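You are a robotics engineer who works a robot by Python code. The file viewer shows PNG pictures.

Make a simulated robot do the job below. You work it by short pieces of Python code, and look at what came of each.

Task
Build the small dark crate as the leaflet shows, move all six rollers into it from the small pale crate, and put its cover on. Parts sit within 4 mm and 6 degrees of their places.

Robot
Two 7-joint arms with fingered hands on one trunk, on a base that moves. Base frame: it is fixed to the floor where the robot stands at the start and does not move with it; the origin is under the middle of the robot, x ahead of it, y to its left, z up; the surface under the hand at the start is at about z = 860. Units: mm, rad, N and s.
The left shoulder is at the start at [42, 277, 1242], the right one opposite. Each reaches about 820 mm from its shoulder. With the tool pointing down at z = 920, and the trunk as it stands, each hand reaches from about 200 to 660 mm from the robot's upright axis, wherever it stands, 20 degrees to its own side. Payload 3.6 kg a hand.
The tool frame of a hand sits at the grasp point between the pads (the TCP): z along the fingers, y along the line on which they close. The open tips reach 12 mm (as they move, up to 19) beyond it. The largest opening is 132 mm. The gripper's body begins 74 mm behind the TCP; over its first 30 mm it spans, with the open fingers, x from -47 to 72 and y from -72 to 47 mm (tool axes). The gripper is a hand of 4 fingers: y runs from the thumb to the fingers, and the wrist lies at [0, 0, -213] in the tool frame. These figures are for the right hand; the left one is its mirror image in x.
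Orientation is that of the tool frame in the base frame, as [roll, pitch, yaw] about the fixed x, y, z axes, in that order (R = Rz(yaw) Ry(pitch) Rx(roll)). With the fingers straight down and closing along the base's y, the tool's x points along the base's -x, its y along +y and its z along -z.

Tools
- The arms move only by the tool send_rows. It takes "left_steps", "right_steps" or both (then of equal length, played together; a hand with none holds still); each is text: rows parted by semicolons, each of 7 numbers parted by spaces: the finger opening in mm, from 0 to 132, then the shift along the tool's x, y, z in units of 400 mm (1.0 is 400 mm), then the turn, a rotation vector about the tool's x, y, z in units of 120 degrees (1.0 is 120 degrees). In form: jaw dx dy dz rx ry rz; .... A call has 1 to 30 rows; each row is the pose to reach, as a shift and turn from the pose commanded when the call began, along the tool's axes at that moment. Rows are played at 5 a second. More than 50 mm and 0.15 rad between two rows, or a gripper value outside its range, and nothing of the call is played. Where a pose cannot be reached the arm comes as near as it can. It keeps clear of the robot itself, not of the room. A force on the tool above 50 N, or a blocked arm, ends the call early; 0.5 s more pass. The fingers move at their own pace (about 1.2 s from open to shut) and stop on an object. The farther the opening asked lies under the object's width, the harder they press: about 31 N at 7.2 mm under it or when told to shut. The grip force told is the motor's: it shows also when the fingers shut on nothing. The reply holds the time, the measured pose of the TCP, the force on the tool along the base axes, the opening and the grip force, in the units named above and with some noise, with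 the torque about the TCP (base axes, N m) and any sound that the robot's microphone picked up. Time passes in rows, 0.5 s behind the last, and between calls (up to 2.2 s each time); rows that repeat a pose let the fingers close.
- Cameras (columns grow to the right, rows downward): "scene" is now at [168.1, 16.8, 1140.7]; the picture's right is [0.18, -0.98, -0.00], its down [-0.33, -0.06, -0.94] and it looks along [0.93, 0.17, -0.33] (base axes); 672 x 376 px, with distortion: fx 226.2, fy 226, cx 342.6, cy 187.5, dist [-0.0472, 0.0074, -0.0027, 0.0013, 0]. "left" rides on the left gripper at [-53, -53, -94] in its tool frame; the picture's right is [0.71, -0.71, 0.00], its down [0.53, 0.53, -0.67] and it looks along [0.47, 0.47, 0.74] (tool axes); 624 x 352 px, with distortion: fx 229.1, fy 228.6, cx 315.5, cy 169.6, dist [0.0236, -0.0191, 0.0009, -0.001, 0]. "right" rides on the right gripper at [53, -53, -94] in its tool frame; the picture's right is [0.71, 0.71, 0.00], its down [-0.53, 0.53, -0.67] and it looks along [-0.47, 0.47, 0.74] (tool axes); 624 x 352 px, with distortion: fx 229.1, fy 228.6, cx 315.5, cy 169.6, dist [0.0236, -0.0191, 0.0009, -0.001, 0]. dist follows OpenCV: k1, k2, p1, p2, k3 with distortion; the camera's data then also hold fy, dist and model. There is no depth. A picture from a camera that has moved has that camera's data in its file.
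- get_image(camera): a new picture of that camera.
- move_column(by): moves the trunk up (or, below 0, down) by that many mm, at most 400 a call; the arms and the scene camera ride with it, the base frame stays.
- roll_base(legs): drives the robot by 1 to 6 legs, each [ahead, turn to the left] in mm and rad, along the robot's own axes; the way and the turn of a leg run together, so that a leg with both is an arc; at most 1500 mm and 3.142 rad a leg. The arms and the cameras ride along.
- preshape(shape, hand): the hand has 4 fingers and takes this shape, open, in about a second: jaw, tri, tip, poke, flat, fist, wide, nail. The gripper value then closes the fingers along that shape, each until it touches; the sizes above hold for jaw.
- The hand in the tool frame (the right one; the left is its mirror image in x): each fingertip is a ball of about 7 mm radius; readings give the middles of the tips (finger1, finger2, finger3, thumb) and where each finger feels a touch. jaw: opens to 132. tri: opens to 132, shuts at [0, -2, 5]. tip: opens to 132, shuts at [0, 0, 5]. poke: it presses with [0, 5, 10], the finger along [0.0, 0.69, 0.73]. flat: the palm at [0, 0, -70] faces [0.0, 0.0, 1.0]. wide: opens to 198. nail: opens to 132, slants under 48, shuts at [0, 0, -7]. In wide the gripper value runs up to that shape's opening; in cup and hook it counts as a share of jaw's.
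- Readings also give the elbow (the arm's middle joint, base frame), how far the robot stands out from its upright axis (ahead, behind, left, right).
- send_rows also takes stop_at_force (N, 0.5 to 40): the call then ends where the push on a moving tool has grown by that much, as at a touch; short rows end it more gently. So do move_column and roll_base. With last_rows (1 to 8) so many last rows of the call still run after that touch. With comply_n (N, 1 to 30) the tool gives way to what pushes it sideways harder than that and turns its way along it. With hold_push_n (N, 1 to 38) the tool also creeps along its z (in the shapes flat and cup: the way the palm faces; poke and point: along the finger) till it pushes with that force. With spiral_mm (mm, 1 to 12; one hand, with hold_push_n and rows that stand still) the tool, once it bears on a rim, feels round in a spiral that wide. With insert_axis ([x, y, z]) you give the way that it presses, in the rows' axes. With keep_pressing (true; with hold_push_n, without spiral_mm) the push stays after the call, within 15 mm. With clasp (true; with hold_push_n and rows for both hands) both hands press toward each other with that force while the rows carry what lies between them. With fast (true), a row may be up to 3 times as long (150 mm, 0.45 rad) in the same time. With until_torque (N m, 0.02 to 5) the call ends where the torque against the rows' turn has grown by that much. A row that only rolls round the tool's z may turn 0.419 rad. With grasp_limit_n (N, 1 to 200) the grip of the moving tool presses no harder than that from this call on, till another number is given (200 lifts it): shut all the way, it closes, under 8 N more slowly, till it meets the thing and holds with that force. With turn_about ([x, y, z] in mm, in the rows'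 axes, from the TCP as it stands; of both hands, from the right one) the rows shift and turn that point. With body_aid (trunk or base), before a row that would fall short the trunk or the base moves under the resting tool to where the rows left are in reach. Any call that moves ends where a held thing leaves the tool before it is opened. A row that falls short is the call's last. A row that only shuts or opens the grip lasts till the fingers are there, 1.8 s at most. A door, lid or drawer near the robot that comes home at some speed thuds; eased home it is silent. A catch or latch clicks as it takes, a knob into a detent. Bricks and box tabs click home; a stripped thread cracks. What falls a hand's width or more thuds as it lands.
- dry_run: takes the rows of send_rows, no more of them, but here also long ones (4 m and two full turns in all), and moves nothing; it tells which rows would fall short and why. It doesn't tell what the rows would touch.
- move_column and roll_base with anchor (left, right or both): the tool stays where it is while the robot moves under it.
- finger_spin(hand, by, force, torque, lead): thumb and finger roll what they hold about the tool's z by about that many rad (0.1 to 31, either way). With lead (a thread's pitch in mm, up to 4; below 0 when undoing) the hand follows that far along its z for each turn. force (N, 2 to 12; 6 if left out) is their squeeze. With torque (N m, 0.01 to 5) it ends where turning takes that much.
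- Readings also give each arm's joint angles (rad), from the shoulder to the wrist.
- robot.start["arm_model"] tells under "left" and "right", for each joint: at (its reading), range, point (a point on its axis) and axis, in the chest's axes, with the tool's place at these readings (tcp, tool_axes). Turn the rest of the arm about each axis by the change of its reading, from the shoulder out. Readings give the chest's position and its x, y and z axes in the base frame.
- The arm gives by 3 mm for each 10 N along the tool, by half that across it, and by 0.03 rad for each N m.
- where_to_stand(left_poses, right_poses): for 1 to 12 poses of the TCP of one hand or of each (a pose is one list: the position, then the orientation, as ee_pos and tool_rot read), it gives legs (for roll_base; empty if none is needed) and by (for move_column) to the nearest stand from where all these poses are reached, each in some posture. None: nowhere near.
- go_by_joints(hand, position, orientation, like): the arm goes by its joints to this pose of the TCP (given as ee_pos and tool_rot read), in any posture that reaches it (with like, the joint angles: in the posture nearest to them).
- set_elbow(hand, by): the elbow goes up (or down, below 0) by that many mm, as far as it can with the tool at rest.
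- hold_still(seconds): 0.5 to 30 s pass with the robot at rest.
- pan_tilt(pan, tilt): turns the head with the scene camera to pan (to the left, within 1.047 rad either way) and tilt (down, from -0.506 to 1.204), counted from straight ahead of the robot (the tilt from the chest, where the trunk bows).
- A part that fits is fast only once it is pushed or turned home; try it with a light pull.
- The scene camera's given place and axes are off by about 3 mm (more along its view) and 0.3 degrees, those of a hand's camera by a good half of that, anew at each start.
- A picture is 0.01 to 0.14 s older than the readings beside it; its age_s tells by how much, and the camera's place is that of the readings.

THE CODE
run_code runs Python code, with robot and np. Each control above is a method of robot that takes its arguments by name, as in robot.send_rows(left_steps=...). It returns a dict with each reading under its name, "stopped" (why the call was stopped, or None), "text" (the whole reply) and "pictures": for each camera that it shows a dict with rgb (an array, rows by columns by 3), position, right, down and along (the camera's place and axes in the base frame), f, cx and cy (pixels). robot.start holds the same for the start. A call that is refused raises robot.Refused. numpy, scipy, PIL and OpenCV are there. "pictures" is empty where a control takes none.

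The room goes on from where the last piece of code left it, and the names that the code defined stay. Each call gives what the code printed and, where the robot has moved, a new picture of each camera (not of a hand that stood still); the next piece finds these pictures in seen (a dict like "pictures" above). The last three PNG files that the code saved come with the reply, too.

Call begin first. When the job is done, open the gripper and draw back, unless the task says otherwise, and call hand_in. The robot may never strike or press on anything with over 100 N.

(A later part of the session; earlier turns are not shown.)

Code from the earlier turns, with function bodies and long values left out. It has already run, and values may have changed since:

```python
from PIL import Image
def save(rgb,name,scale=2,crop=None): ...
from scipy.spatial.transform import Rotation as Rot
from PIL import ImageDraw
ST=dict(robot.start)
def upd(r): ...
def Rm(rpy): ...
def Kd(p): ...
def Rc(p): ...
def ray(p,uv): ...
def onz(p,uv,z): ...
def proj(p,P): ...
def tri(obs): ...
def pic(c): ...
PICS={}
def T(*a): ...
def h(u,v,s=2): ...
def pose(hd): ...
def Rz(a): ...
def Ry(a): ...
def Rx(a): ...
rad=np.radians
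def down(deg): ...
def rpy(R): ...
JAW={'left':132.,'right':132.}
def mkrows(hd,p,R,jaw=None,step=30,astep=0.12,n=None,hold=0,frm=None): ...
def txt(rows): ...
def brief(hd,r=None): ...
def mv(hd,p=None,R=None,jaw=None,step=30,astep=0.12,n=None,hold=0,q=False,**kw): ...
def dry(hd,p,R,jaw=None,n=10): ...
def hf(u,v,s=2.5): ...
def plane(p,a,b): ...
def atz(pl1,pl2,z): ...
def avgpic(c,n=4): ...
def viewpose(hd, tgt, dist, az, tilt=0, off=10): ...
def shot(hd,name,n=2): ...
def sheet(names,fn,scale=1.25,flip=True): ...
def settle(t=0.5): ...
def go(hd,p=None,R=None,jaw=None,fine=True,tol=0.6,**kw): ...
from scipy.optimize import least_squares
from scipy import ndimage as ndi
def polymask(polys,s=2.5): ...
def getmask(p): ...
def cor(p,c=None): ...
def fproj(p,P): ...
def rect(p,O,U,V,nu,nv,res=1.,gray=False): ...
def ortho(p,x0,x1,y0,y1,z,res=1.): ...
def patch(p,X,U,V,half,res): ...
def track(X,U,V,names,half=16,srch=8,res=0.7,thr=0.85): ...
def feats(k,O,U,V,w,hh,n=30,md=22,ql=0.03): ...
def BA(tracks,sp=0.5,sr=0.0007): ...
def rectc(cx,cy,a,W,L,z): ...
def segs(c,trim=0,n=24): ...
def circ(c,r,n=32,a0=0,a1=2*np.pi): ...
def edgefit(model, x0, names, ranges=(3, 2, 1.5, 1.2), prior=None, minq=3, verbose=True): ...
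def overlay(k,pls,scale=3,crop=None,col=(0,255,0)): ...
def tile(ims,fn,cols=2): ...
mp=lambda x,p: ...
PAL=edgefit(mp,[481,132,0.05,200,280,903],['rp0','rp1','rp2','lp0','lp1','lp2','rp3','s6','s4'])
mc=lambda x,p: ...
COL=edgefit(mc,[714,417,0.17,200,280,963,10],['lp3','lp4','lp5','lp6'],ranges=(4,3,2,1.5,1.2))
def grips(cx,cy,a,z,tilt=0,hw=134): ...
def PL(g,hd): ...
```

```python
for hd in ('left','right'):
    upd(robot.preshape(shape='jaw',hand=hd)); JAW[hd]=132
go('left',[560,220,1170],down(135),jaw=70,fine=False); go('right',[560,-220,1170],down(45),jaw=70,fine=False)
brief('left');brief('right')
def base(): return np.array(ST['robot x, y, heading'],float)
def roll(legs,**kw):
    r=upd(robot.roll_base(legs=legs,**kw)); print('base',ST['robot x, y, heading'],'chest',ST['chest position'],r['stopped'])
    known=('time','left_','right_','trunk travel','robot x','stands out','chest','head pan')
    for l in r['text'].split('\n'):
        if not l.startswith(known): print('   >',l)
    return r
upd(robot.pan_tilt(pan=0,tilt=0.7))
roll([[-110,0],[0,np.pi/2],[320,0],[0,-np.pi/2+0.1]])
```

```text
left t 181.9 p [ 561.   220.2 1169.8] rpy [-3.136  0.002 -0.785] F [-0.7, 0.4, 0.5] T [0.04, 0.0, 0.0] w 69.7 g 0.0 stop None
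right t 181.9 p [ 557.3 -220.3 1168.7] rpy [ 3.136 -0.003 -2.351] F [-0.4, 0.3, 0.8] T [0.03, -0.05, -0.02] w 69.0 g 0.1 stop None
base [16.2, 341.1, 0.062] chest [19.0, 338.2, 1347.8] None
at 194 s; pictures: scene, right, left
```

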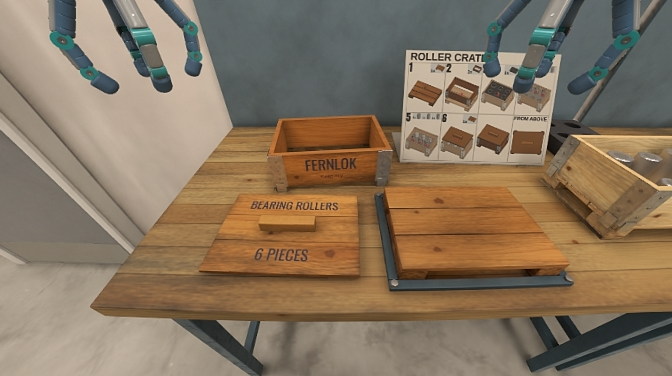

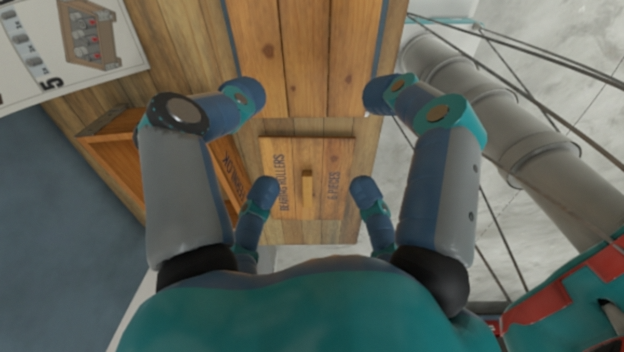

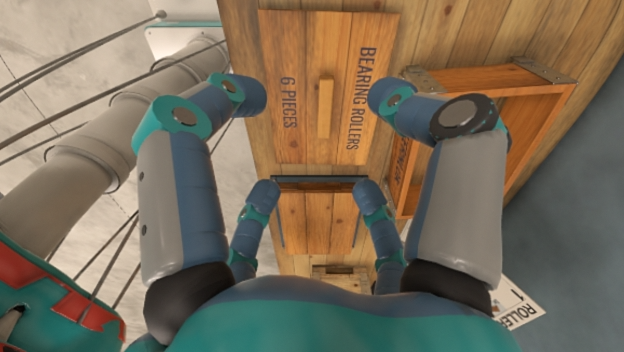

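```python
roll([[135,0.0],[0,0.04]])
upd(robot.move_column(by=-100)); settle(1)
print(ST['chest position']); brief('left');brief('right')
def sshot(name,pan=None,tilt=None):
    if pan is not None: upd(robot.pan_tilt(pan=pan,tilt=tilt)); settle()
    p=avgpic('scene',2); p['cam']='scene'; PICS[name]=p; return p
sshot('s7',0,0.6)
x=edgefit(mc,COL,['s7'],prior=[20,20,.1,.01,.01,.01,.01])
print(x-COL)
overlay('s7',mc(COL,0)+mp(PAL,0),3,'auto').save('a.png')
G=grips(COL[0],COL[1],COL[2],935)
for hd in G: dry(hd,*G[hd])
```

```text
base [149.6, 341.4, 0.095] chest [152.3, 342.4, 1347.3] None
[152.3, 341.6, 1246.2]
left t 199.0 p [ 570.5  603.8 1069.5] rpy [-3.138  0.005 -0.688] F [-0.5, -0.1, -0.3] T [0.01, -0.01, 0.0] w 69.8 g 0.0 stop None
right t 199.0 p [ 611.7  165.1 1068. ] rpy [ 3.136 -0.002 -2.261] F [-0.1, 0.2, -0.2] T [-0.02, -0.02, -0.01] w 69.6 g 0.1 stop None
[712.686 414.039   0.15  199.053 279.266 962.486  11.474] [('s7', 170, 0.1)]
[-0.955 -1.046  0.001  0.     0.     0.001  0.001]
every row is in reach
left fingertips at the last pose, as now bent (base frame): [[662.0, 573.0, 930.0], [671.0, 515.0, 930.0], [729.0, 523.0, 931.0], [720.0, 582.0, 931.0]]
every row is in reach
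right fingertips at the last pose, as now bent (base frame): [[708.0, 250.0, 930.0], [700.0, 307.0, 930.0], [757.0, 316.0, 930.0], [767.0, 258.0, 930.0]]
at 201 s; pictures: scene, right, left, a.png
```

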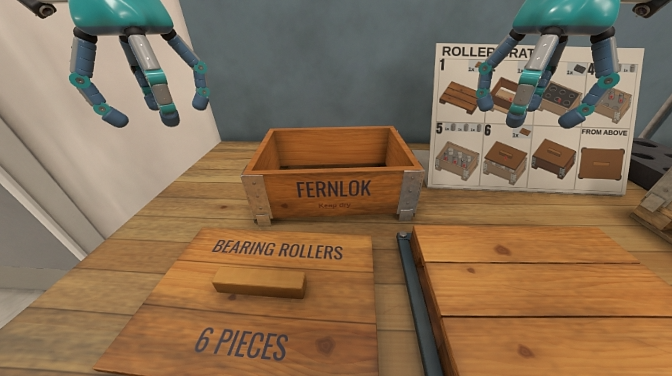

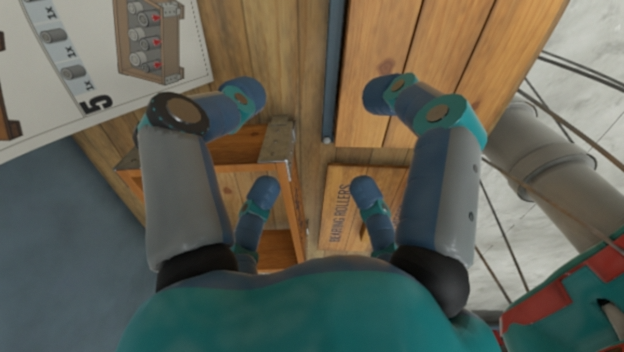

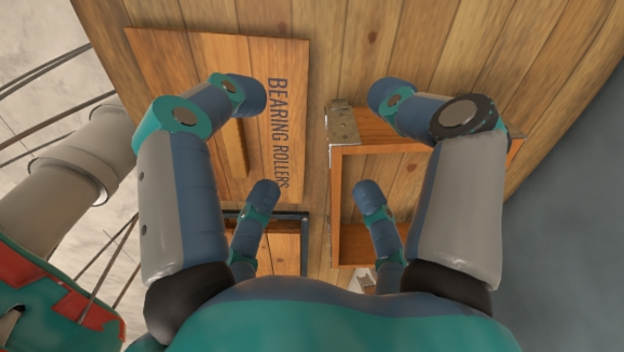

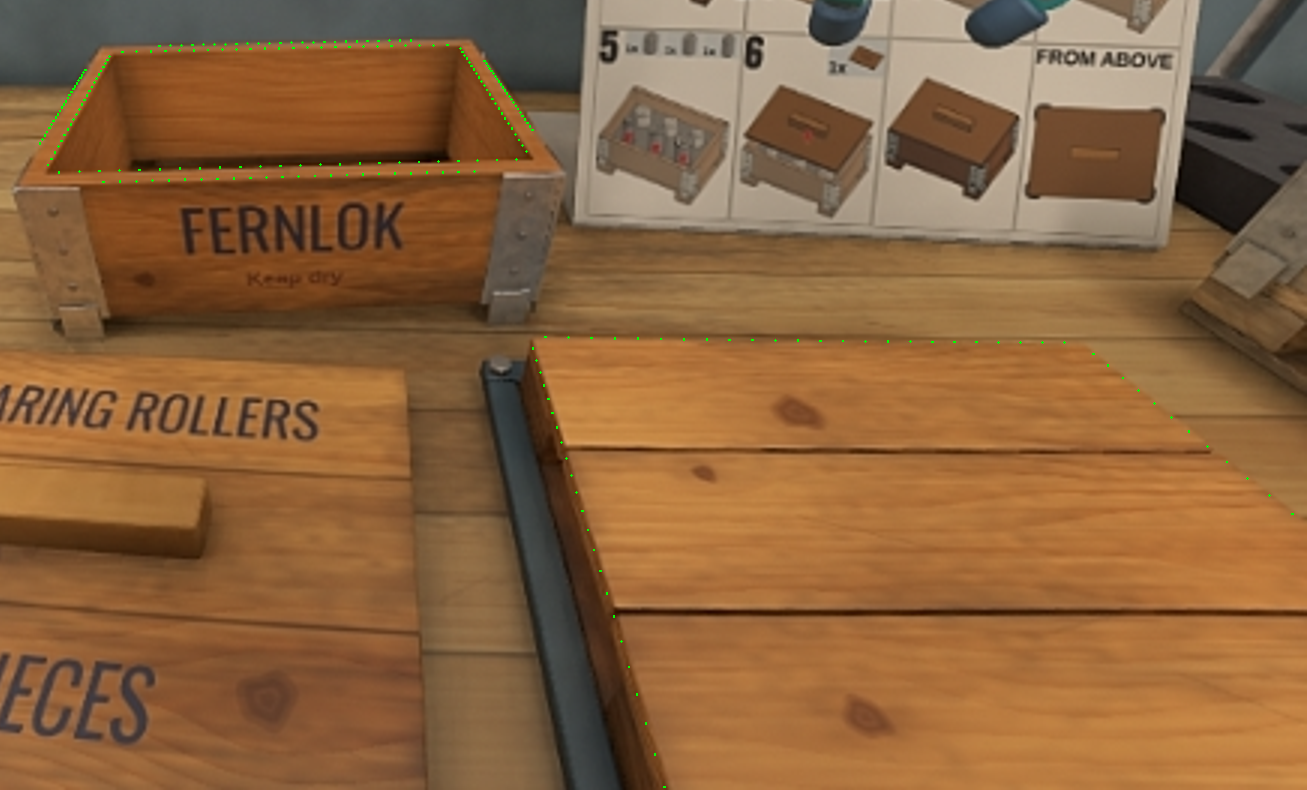

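```python
HH=('left','right')
def mv2(G,jaw=None,step=20,astep=0.08,hold=2,q=False,frm=None,**kw):
    f=frm or {hd:pose(hd) for hd in HH}
    n=max(len(mkrows(hd,*G[hd],jaw,step,astep,frm=f[hd])) for hd in HH); assert n+hold<=30,n
    a={hd+'_steps':txt(mkrows(hd,*G[hd],jaw,n=n,hold=hold,frm=f[hd])) for hd in HH}
    if jaw is not None: JAW['left']=JAW['right']=jaw
    r=upd(robot.send_rows(**a,**kw))
    if not q or r['stopped'] or 'out of reach' in r['text']: brief('left'); brief('right',r)
    return r
def go2(G,jaw=None,**kw):
    r=mv2(G,jaw,q=True,**kw)
    if r['stopped']: return r
    for i in range(3):
        settle()
        if max(np.linalg.norm(pose(hd)[0]-G[hd][0]) for hd in HH)<0.7: break
        mv2(G,q=True)
    brief('left');brief('right')
COL[:2]-=0.4
go2(grips(COL[0],COL[1],COL[2],1040),jaw=60)
go2(grips(COL[0],COL[1],COL[2],985))
go2(grips(COL[0],COL[1],COL[2],940),step=8,stop_at_force=4)
```

```text
left t 206.8 p [ 692.7  546.8 1038.9] rpy [-3.139 -0.008 -0.631] F [-0.6, -0.3, -1.0] T [0.01, -0.01, -0.01] w 59.7 g 0.0 stop None
right t 206.8 p [ 732.1  281.2 1040.7] rpy [ 3.136 -0.006 -2.201] F [-0.8, -0.5, -0.8] T [0.03, 0.0, -0.01] w 59.7 g 0.1 stop None
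left t 211.8 p [693.4 546.6 983.4] rpy [-3.141 -0.005 -0.638] F [0.2, 0.0, -0.1] T [-0.02, -0.02, 0.01] w 59.7 g 0.1 stop None
right t 211.8 p [731.4 281.2 986.8] rpy [-3.136  0.006 -2.199] F [0.6, -0.3, -1.1] T [-0.01, 0.01, -0.02] w 59.7 g 0.1 stop None
left t 217.8 p [693.4 545.7 938.7] rpy [ 3.133  0.007 -0.641] F [0.1, -0.3, 0.9] T [0.02, 0.01, 0.04] w 59.7 g 0.1 stop None
right t 217.8 p [734.1 282.  938.7] rpy [ 3.141  0.007 -2.206] F [-0.2, 0.3, 0.9] T [-0.01, 0.01, -0.01] w 59.7 g 0.1 stop None
at 218 s; pictures: scene, right, left
```

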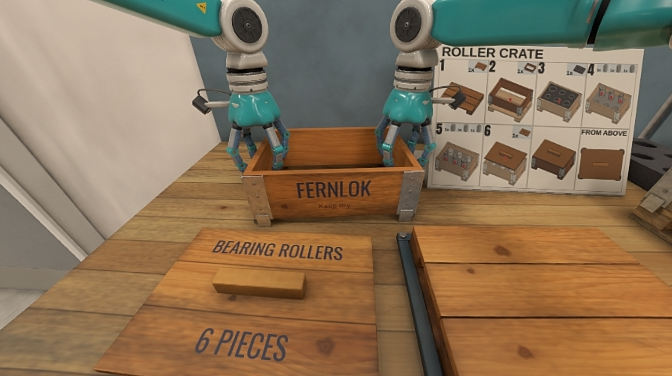

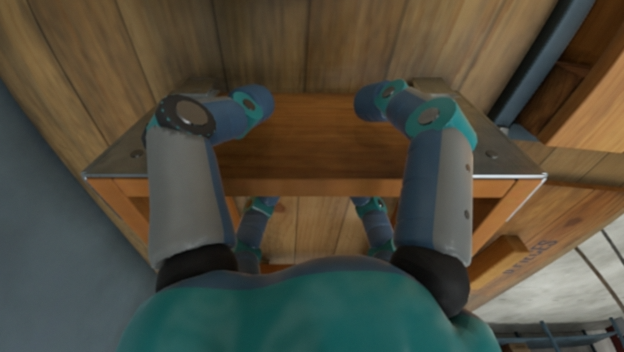

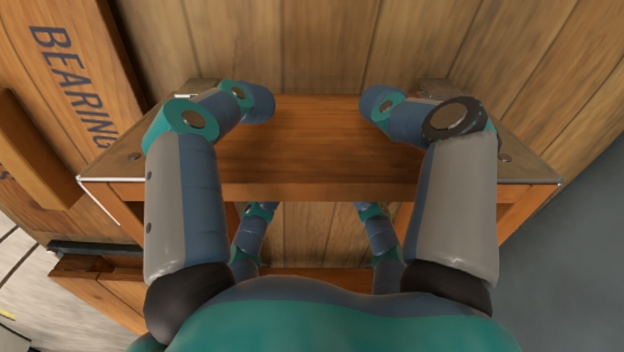

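```python
def still(jaw,n): return txt([[jaw,0,0,0,0,0,0]]*n)
r=upd(robot.send_rows(left_steps=still(32,3),right_steps=still(32,3)))
r=upd(robot.send_rows(left_steps=still(0,5),right_steps=still(0,5),grasp_limit_n=22)); JAW['left']=JAW['right']=0
print(r['text'])
```

```text
time: 221.5
left_ee_pos: [692.9, 547.8, 939.2]
left_tool_rot: [3.135, 0.007, -0.64]
left_force: [0.0, 1.9, 0.5]
left_mean force: [-0.09, 0.8, 0.22]
left_wrist_torque: [0.03, 0.0, -0.02]
left_width: 17.6
left_grasp_force: 15.4
left_shape: jaw
left_fingertips: [[-14.4, 0.4, 4.4], [-0.2, 13.5, 4.2], [12.7, 0.3, 5.3], [0.2, -13.8, 4.6]]
left_touch: [[-12.7, 3.6, 5.2], [-3.0, 10.9, 4.9], [10.8, -3.8, 4.7], [3.2, -13.2, 5.2]]
left_joint angles: [1.487, 0.529, -1.662, 1.077, -1.379, 1.215, 1.634]
left_elbow: [466.3, 700.7, 1247.4]
right_ee_pos: [734.0, 281.6, 938.2]
right_tool_rot: [-3.142, 0.005, -2.208]
right_force: [-1.1, -2.5, -0.1]
right_mean force: [0.03, -0.72, 0.27]
right_wrist_torque: [-0.02, 0.0, -0.03]
right_width: 17.0
right_grasp_force: 15.1
right_shape: jaw
right_fingertips: [[13.8, 0.2, 4.7], [0.4, 14.5, 3.2], [-14.4, -0.2, 3.5], [0.8, -13.9, 4.8]]
right_touch: [[11.5, 3.5, 5.6], [3.0, 11.2, 5.2], [-11.3, -3.2, 4.9], [-3.6, -10.8, 5.2]]
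right_joint angles: [1.276, 0.351, -1.119, 0.897, 1.281, -1.491, -1.656]
right_elbow: [521.1, 85.0, 1182.7]
left joints allow a turn about the tool's z of: [4.538, -1.396]
right joints allow a turn about the tool's z of: [5.061, -1.222]
trunk travel left (down, up): [-525.0, 150.0]
robot x, y, heading: [149.6, 341.4, 0.095]
stands out: [625.0, 259.0, 404.0, 364.0]
chest position: [154.9, 341.5, 1248.0]
chest axes: [[0.9953, 0.0966, -0.008], [-0.0966, 0.9953, 0.0], [0.008, 0.0008, 1.0]]
head pan, tilt: [-0.002, 0.6]
at 222 s; pictures: scene, right, left
```

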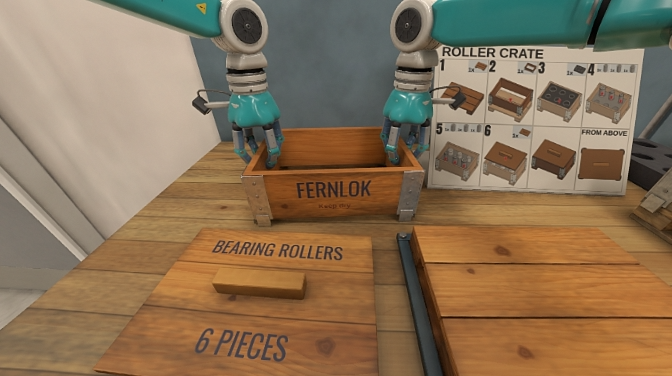

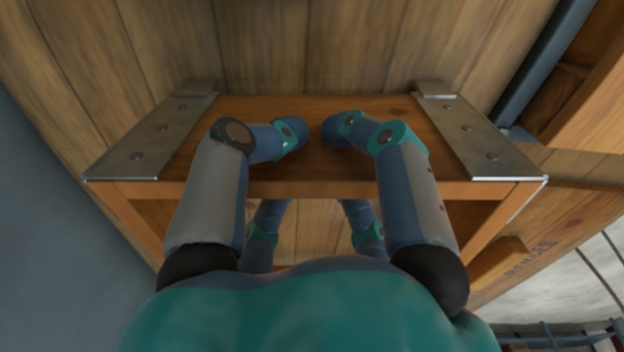

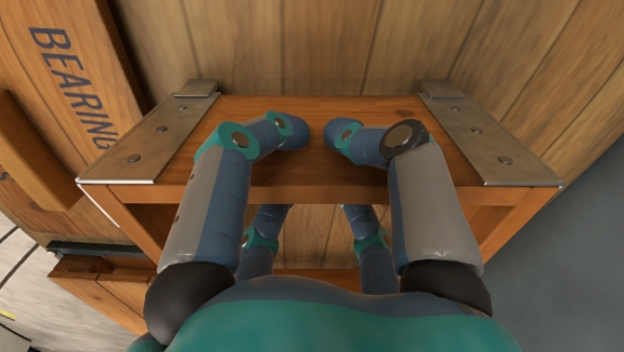

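```python
def rigid(d=(0,0,0),rv=(0,0,0),c=None):
    P={hd:pose(hd) for hd in HH}
    if c is None: c=(P['left'][0]+P['right'][0])/2
    Q=Rot.from_rotvec(rv).as_matrix()
    return {hd:(c+Q@(P[hd][0]-c)+np.array(d,float),Q@P[hd][1]) for hd in HH}
r=upd(robot.send_rows(left_steps=still(0,2),right_steps=still(0,2),grasp_limit_n=30))
mv2(rigid((0,0,20)),step=5,hold=3)
r=settle(1); print(ST['left_force'],ST['right_force'],ST['left_grasp_force'],ST['left_touch'],ST['right_touch'])
```

```text
left t 224.1 p [692.8 546.4 958.8] rpy [ 3.132  0.004 -0.64 ] F [-0.2, 0.4, -3.7] T [-0.1, -0.03, -0.03] w 17.4 g 30.2 stop None
right t 224.1 p [733.6 283.6 959.3] rpy [ 3.139  0.008 -2.205] F [-0.2, -0.6, -3.4] T [0.06, 0.04, 0.01] w 17.5 g 30.5 stop None
   > left_touch: [[-12.4, 3.6, 7.9], [-3.1, 11.4, 7.4], [11.1, -2.9, 8.5], [1.7, -10.8, 3.7]]
   > right_touch: [[11.9, 3.8, 7.8], [3.0, 10.8, 7.9], [-10.5, -3.4, 8.6], [-2.4, -11.3, 3.6]]
   > left joints allow a turn about the tool's z of: [4.538, -1.396]
   > right joints allow a turn about the tool's z of: [5.061, -1.396]
[-0.2, 1.0, -3.1] [-0.5, -1.0, -3.3] 30.4 [[-11.8, 2.8, 7.8], [-2.8, 11.2, 8.6], [10.9, -2.8, 8.5], [1.4, -10.8, 3.2]] [[12.0, 2.7, 7.5], [2.8, 10.8, 8.4], [-10.5, -3.3, 7.4], [-2.3, -11.2, 4.1]]
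at 225 s; pictures: scene, right, left
```

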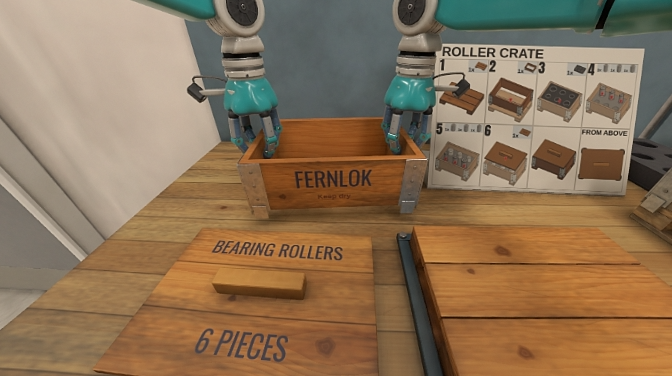

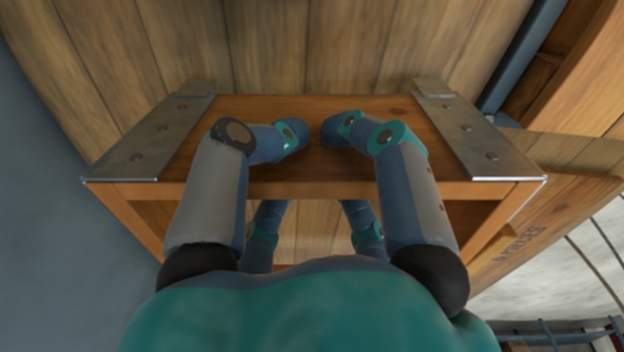

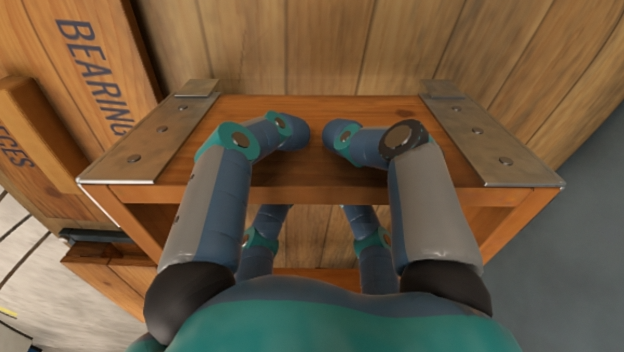

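```python
mv2(rigid((0,0,60)),step=10,q=True)
mv2(rigid((-85,-15,0),(0,0,0.1)),step=12,astep=0.03)
roll([[-90,0],[0,-0.43]]); settle(1); brief('left');brief('right')
```

```text
left t 230.1 p [ 596.7  529.3 1017.8] rpy [ 3.136  0.005 -0.538] F [0.4, 2.2, -2.8] T [-0.18, -0.08, -0.02] w 17.4 g 29.7 stop None
right t 230.1 p [ 663.6  270.4 1019.7] rpy [-3.142  0.008 -2.105] F [0.1, -1.2, -3.7] T [0.07, 0.04, 0.19] w 17.5 g 30.0 stop None
   > left_touch: [[-11.1, 3.3, 8.3], [-3.7, 11.0, 7.9], [10.7, -2.9, 7.9], [1.5, -11.4, 4.0]]
   > right_touch: [[12.0, 3.5, 9.4], [3.4, 11.6, 8.3], [-10.9, -3.0, 7.2], [-2.3, -11.2, 4.3]]
   > left joints allow a turn about the tool's z of: [5.061, -0.873]
   > right joints allow a turn about the tool's z of: [4.538, -1.571]
base [64.9, 355.4, -0.336] chest [67.1, 353.2, 1247.8] None
left t 234.1 p [ 545.6  340.7 1018.3] rpy [ 3.134  0.004 -0.971] F [0.4, 2.5, -2.6] T [-0.14, 0.03, 0.04] w 17.3 g 30.1 stop None
right t 234.1 p [ 499.8   77.1 1019.2] rpy [ 3.14   0.007 -2.532] F [-1.8, -1.9, -2.9] T [0.02, 0.01, 0.14] w 17.3 g 30.9 stop None
at 234 s; pictures: scene, right, left
```

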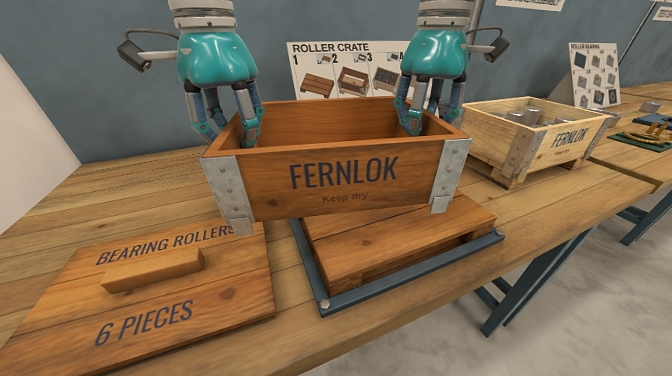

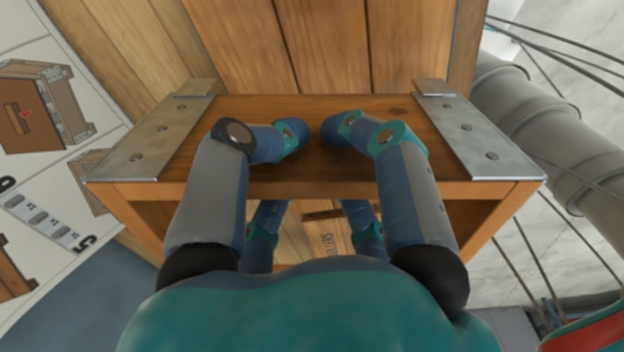

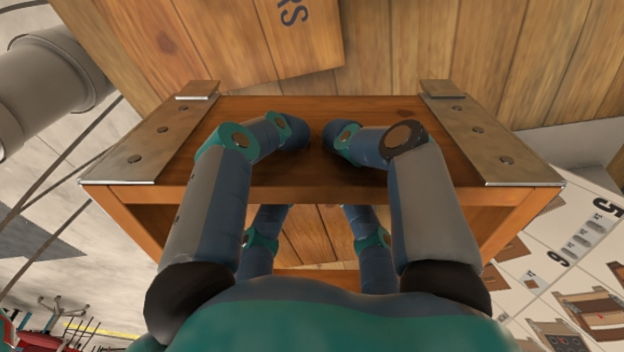

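```python
def mid():
    a,b=pose('left')[0],pose('right')[0]; d=a-b
    return (a+b)/2,np.arctan2(-d[0],d[1])
m,a=mid(); print(m,a)
G=rigid(np.r_[PAL[:2]-m[:2],0],(0,0,PAL[2]-a))
r=robot.dry_run(**{hd+'_steps':txt(mkrows(hd,*G[hd],n=12)) for hd in HH}); print(r['text'])
if 'every row' in r['text']:
    mv2(G,step=10,astep=0.025,q=True); settle(); m,a=mid()
    mv2(rigid(np.r_[PAL[:2]-m[:2],997-m[2]],(0,0,PAL[2]-a)),step=6); settle(1); print(mid())
    sshot('s8',-0.12,0.65); shot('left','lc0'); shot('right','rc0')
    save(PICS['lc0']['rgb'],'a.png',2.5);save(PICS['rc0']['rgb'],'b.png',2.5);save(PICS['s8']['rgb'],'c.png',4,(150,80,540,350))
```

```text
[ 522.7   208.9  1018.75] -0.17203071205872905
every row is in reach
left fingertips at the last pose, as now bent (base frame): [[463.0, 273.0, 1013.0], [465.0, 254.0, 1014.0], [483.0, 255.0, 1014.0], [483.0, 274.0, 1014.0]]
right fingertips at the last pose, as now bent (base frame): [[480.0, -13.0, 1014.0], [479.0, 6.0, 1015.0], [498.0, 7.0, 1015.0], [499.0, -12.0, 1015.0]]
left t 239.4 p [472.2 265.6 996.2] rpy [ 3.131  0.007 -0.738] F [0.3, 2.6, -2.4] T [-0.13, -0.05, -0.02] w 17.7 g 29.9 stop None
right t 239.4 p [488.1  -1.5 996.4] rpy [-3.141  0.005 -2.304] F [-1.3, -2.1, -3.1] T [0.06, 0.0, 0.21] w 17.0 g 30.5 stop None
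   > left_touch: [[-11.9, 3.3, 9.1], [-2.9, 11.0, 7.7], [11.5, -3.3, 7.9], [2.9, -10.9, 3.7]]
   > right_touch: [[11.9, 2.8, 9.1], [2.4, 11.0, 8.0], [-11.2, -2.2, 8.8], [-2.2, -10.8, 4.0]]
   > left joints allow a turn about the tool's z of: [5.585, -0.349]
   > right joints allow a turn about the tool's z of: [4.887, -1.222]
(array([480.15, 132.05, 996.35]), np.float64(0.05945810061457857))
at 242 s; pictures: scene, right, left, a.png, b.png, c.png
```

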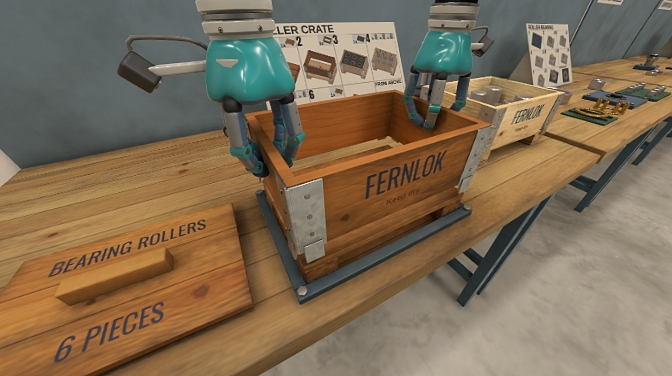

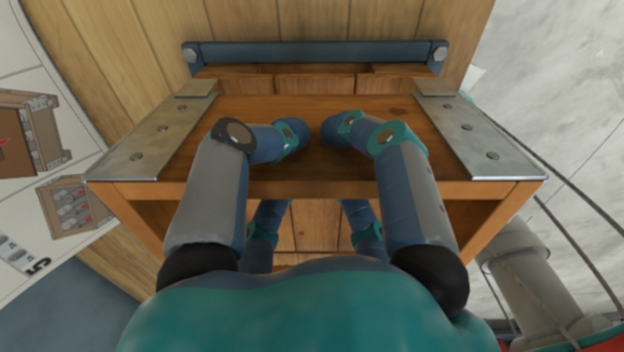

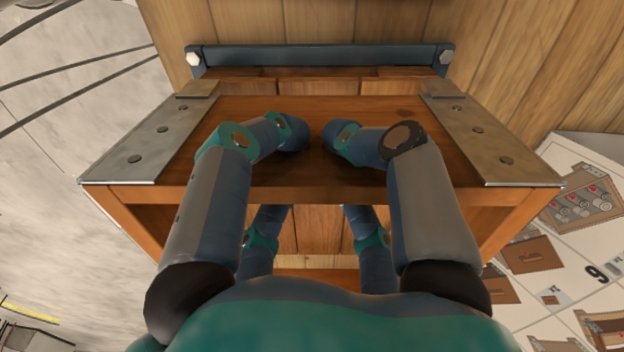

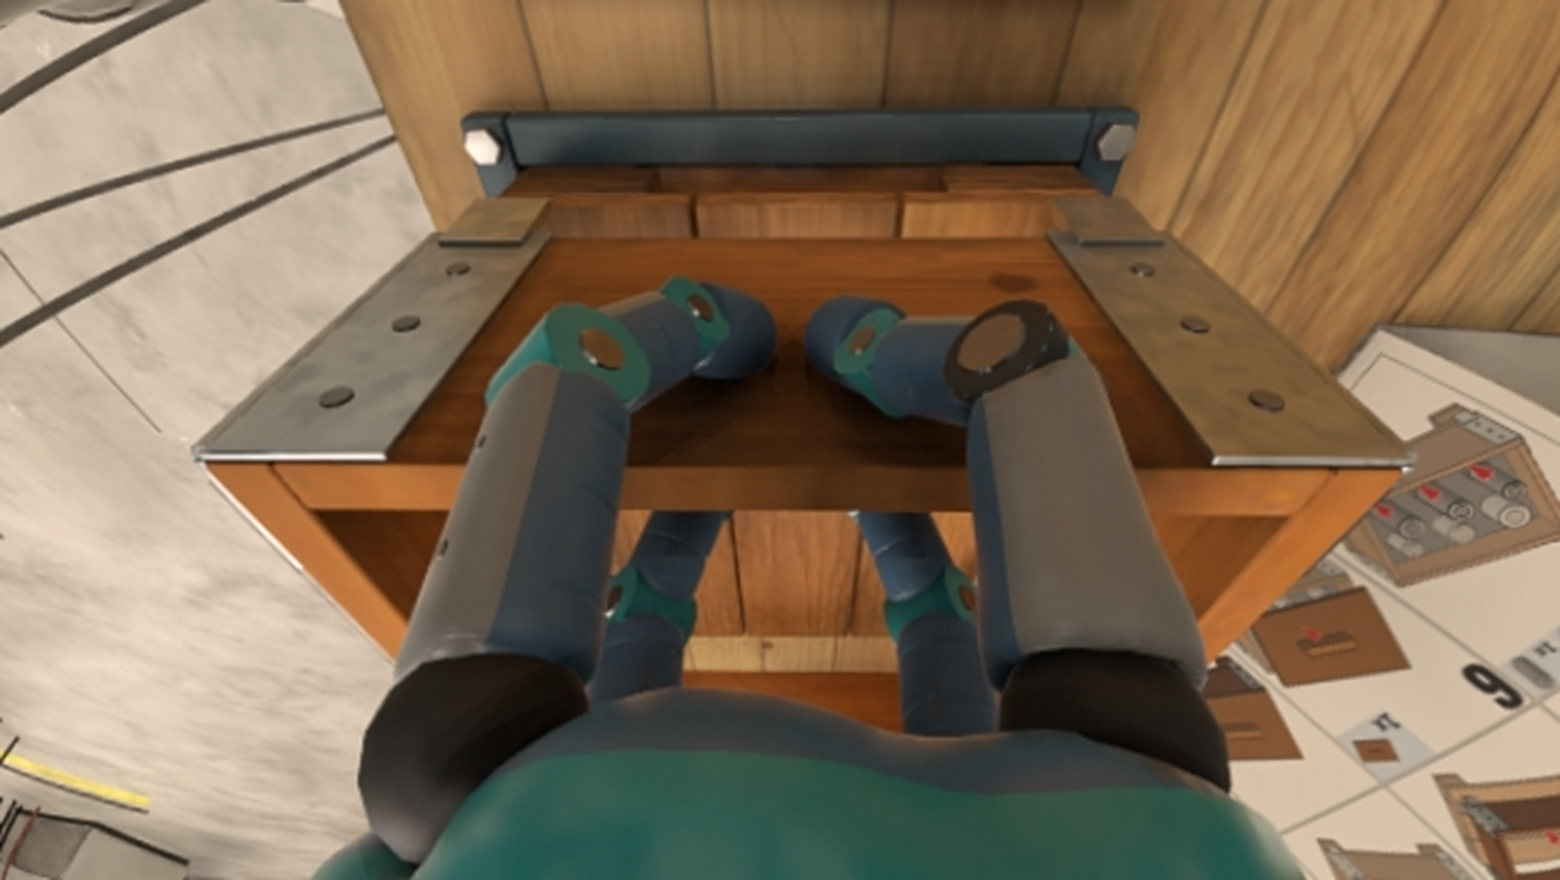

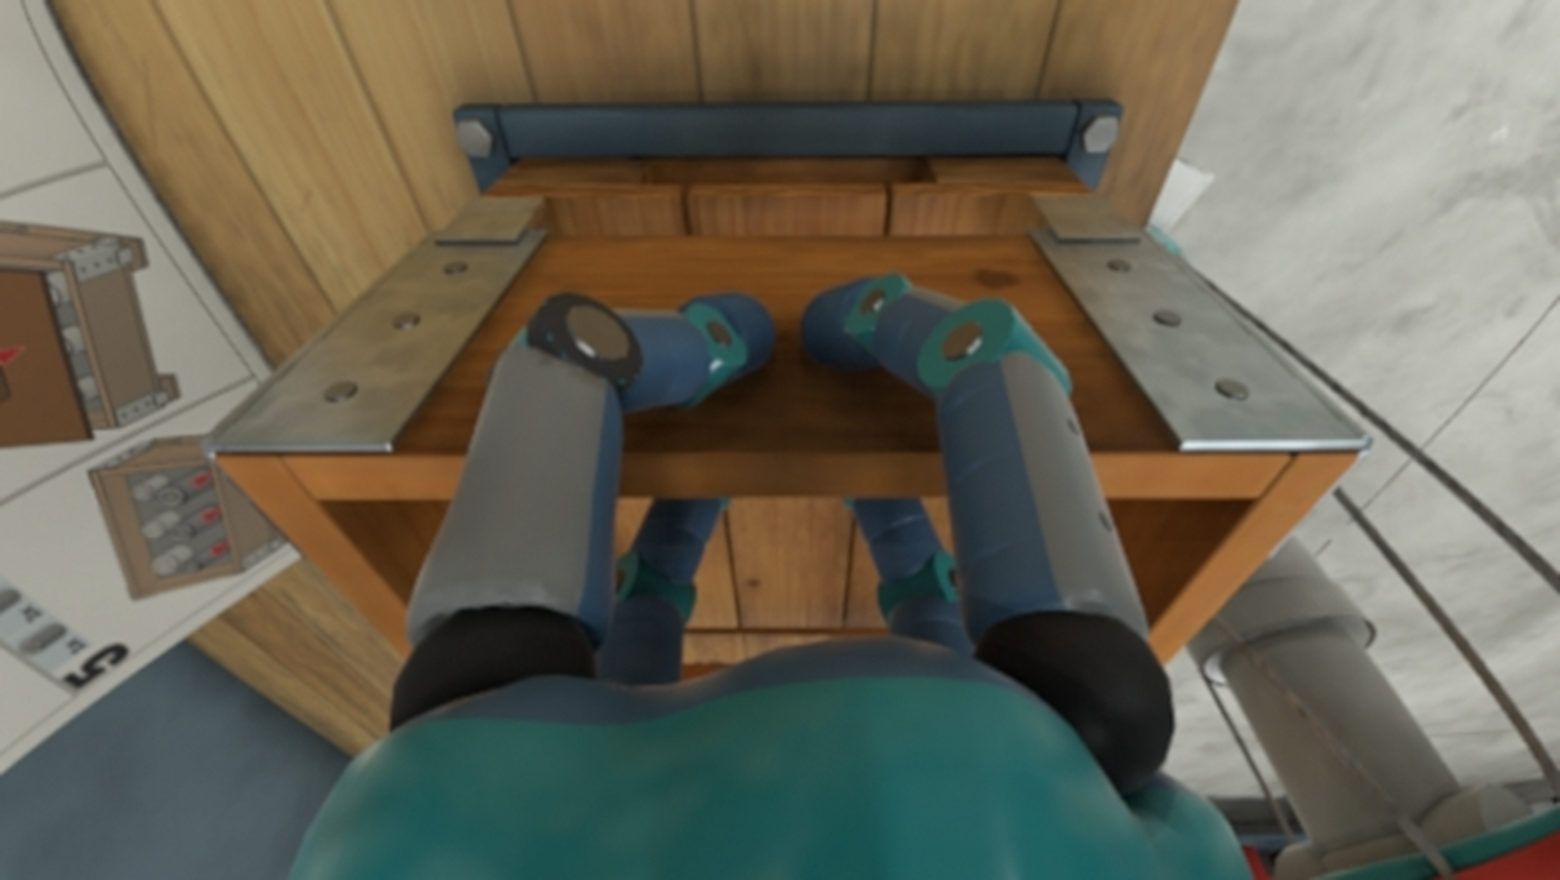

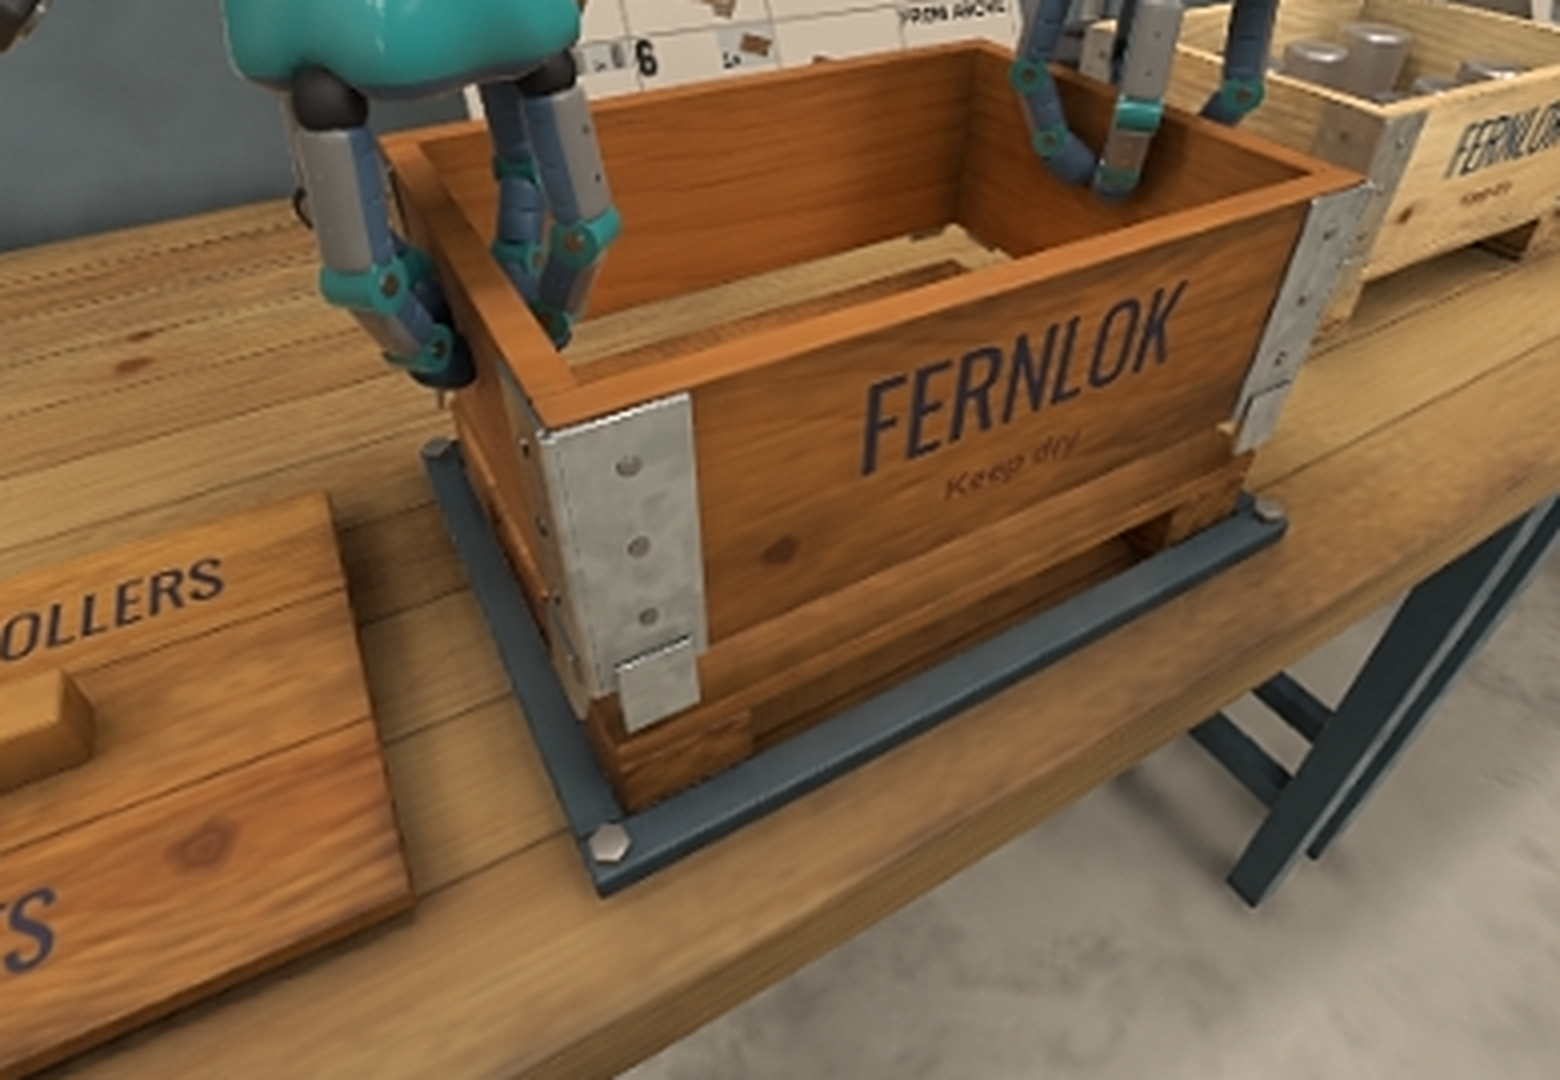

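```python
def topal(P): return (np.array(P)-[PAL[0],PAL[1],0])@Rz(PAL[2])
for k,pal,bot,top in [('lc0',[(692,194),(899,193)],[(551,238),(1052,238)],[(207,461),(1408,470)]),('rc0',[(686,185),(888,184)],[(545,236),(1033,236)],[(215,455),(1360,454)])]:
    p=cor(PICS[k])
    print(k,'pal',topal(onz(p,[h(*u,2.5) for u in pal],902.7)))
    for z in (928,930,932): print('  bot',topal(onz(p,[h(*u,2.5) for u in bot],z)).ravel())
    for z in (1018,1020): print('  top',topal(onz(p,[h(*u,2.5) for u in top],z)).ravel())
```

```text
lc0 pal [[-33.403 141.474 902.7  ]
 [ 32.593 141.444 902.7  ]]
  bot [-71.434 138.082 928.     73.746 137.472 928.   ]
  bot [-70.529 138.962 930.     72.841 138.36  930.   ]
  bot [-69.625 139.843 932.     71.936 139.248 932.   ]
  top [-103.959  136.84  1018.     107.002  135.297 1018.   ]
  top [-100.974  138.881 1020.     103.996  137.382 1020.   ]
rc0 pal [[  32.686 -142.796  902.7  ]
 [ -32.367 -142.74   902.7  ]]
  bot [  71.747 -137.066  928.     -72.767 -136.286  928.   ]
  bot [  70.846 -137.952  930.     -71.905 -137.181  930.   ]
  bot [  69.944 -138.837  932.     -71.043 -138.076  932.   ]
  top [ 103.744 -135.656 1018.    -104.336 -135.205 1018.   ]
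  top [ 100.877 -137.658 1020.    -101.569 -137.22  1020.   ]
at 242 s; pictures: none, as the robot has not moved
```

```python
mv2(rigid((-0.3,-1.2,-9),(0,0,0.006)),step=3); settle(); print(mid())
r=mv2(rigid((0,0,-22)),step=2,hold=0,stop_at_force=3); settle(); print(mid(),ST['left_force'],ST['right_force'])
```

```text
left t 243.7 p [472.1 265.1 988.1] rpy [ 3.135  0.005 -0.73 ] F [0.7, -0.2, -3.5] T [-0.17, -0.02, 0.06] w 16.6 g 29.7 stop None
right t 243.7 p [488.4  -3.  987.3] rpy [ 3.14   0.007 -2.295] F [-1.1, 0.2, -4.9] T [0.05, 0.0, 0.18] w 16.9 g 30.0 stop None
   > left_touch: [[-12.2, 2.9, 7.9], [-2.1, 11.4, 9.4], [11.1, -3.2, 7.3], [2.8, -10.3, 5.2]]
   > right_touch: [[11.7, 3.6, 8.9], [2.7, 11.2, 8.4], [-10.9, -3.2, 7.8], [-2.3, -10.7, 3.7]]
   > left joints allow a turn about the tool's z of: [5.585, -0.349]
   > right joints allow a turn about the tool's z of: [5.061, -1.047]
(array([480.25, 130.85, 987.75]), np.float64(0.060723463377105935))
left t 246.7 p [472.8 265.6 969.3] rpy [ 3.136  0.006 -0.734] F [0.2, 0.9, -2.8] T [-0.18, -0.04, -0.03] w 16.6 g 30.0 stop stopped in row 10 (left hand): the force on the tool changed by as much as was asked; the commanded pose now lies on the row's line, as far along as the tool got
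right t 246.7 p [489.4  -1.1 970.1] rpy [ 3.139  0.004 -2.302] F [-1.2, -1.1, -3.6] T [0.04, 0.02, 0.11] w 16.9 g 30.2 stop stopped in row 10 (left hand): the force on the tool changed by as much as was asked; the commanded pose now lies on the row's line, as far along as the tool got
   > left_touch: [[-12.4, 3.7, 8.9], [-2.9, 10.8, 9.1], [10.8, -3.2, 9.7], [2.8, -11.3, 5.9]]
   > right_touch: [[11.2, 3.0, 8.5], [3.0, 11.6, 7.5], [-11.1, -2.9, 8.2], [-2.3, -11.2, 3.3]]
   > left joints allow a turn about the tool's z of: [5.585, -0.349]
   > right joints allow a turn about the tool's z of: [5.061, -1.047]
   > stopped in row 10 (left hand): the force on the tool changed by as much as was asked; the commanded pose now lies on the row's line, as far along as the tool got
(array([480.65, 132.15, 969.6 ]), np.float64(0.05945810061457858)) [0.7, 1.1, -3.1] [1.0, -0.8, -4.1]
at 247 s; pictures: scene, right, left
```

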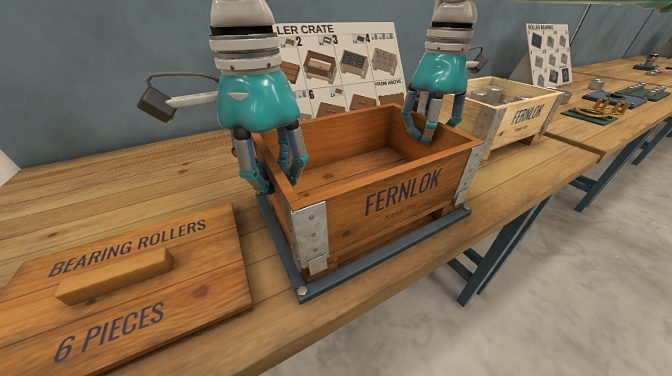

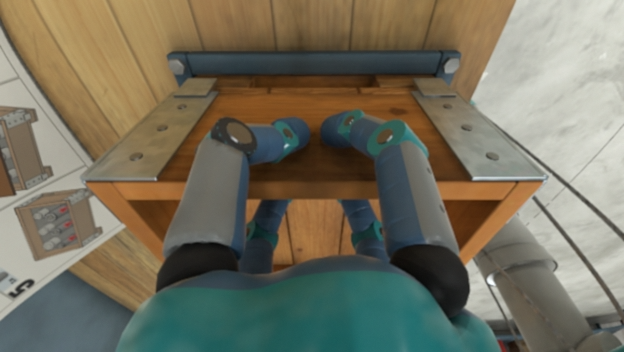

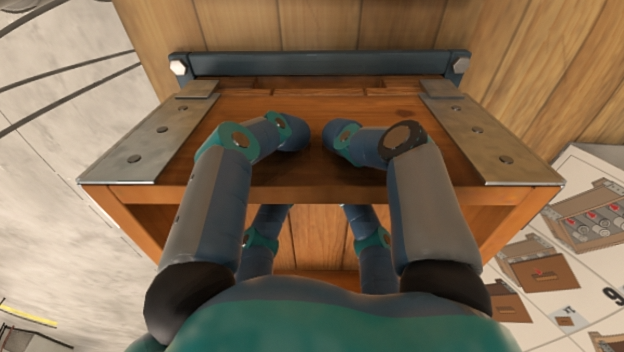

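```python
mv2(rigid((0,0,-1.8)),step=1,hold=3,q=True); print(mid(),ST['left_force'],ST['right_force'])
r=upd(robot.send_rows(left_steps=still(56,5),right_steps=still(56,5))); JAW['left']=JAW['right']=56
brief('left');brief('right',r)
mv2(rigid((0,0,50)),step=10,q=True,stop_at_force=5)
mv2(rigid((0,0,70)),step=20)
settle(); sshot('s9'); save(PICS['s9']['rgb'],'c.png',4,(150,80,540,350))
```

```text
(array([480.5, 131.5, 968.1]), np.float64(0.06172343205417227)) [-1.3, 1.5, 1.2] [0.5, -3.9, -3.5]
left t 251.7 p [472.3 266.3 968.8] rpy [ 3.135  0.01  -0.737] F [0.1, 0.1, -0.6] T [0.04, -0.01, 0.03] w 56.7 g 0.0 stop None
right t 251.7 p [488.7  -0.5 970. ] rpy [-3.138  0.006 -2.302] F [0.8, 0.4, -0.2] T [0.0, 0.01, 0.0] w 57.2 g 0.1 stop None
   > left joints allow a turn about the tool's z of: [5.585, -0.349]
   > right joints allow a turn about the tool's z of: [5.061, -1.047]
left t 255.7 p [ 470.2  264.8 1087.5] rpy [ 3.133  0.009 -0.736] F [0.0, 0.1, 0.1] T [0.0, 0.0, -0.01] w 56.7 g 0.1 stop None
right t 255.7 p [ 490.3   -0.6 1089.2] rpy [-3.14   0.006 -2.302] F [-0.7, 0.2, 0.5] T [0.03, -0.01, 0.02] w 57.2 g 0.0 stop None
   > left joints allow a turn about the tool's z of: [5.585, -1.222]
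   > right joints allow a turn about the tool's z of: [4.712, -1.047]
at 256 s; pictures: scene, right, left, c.png
```

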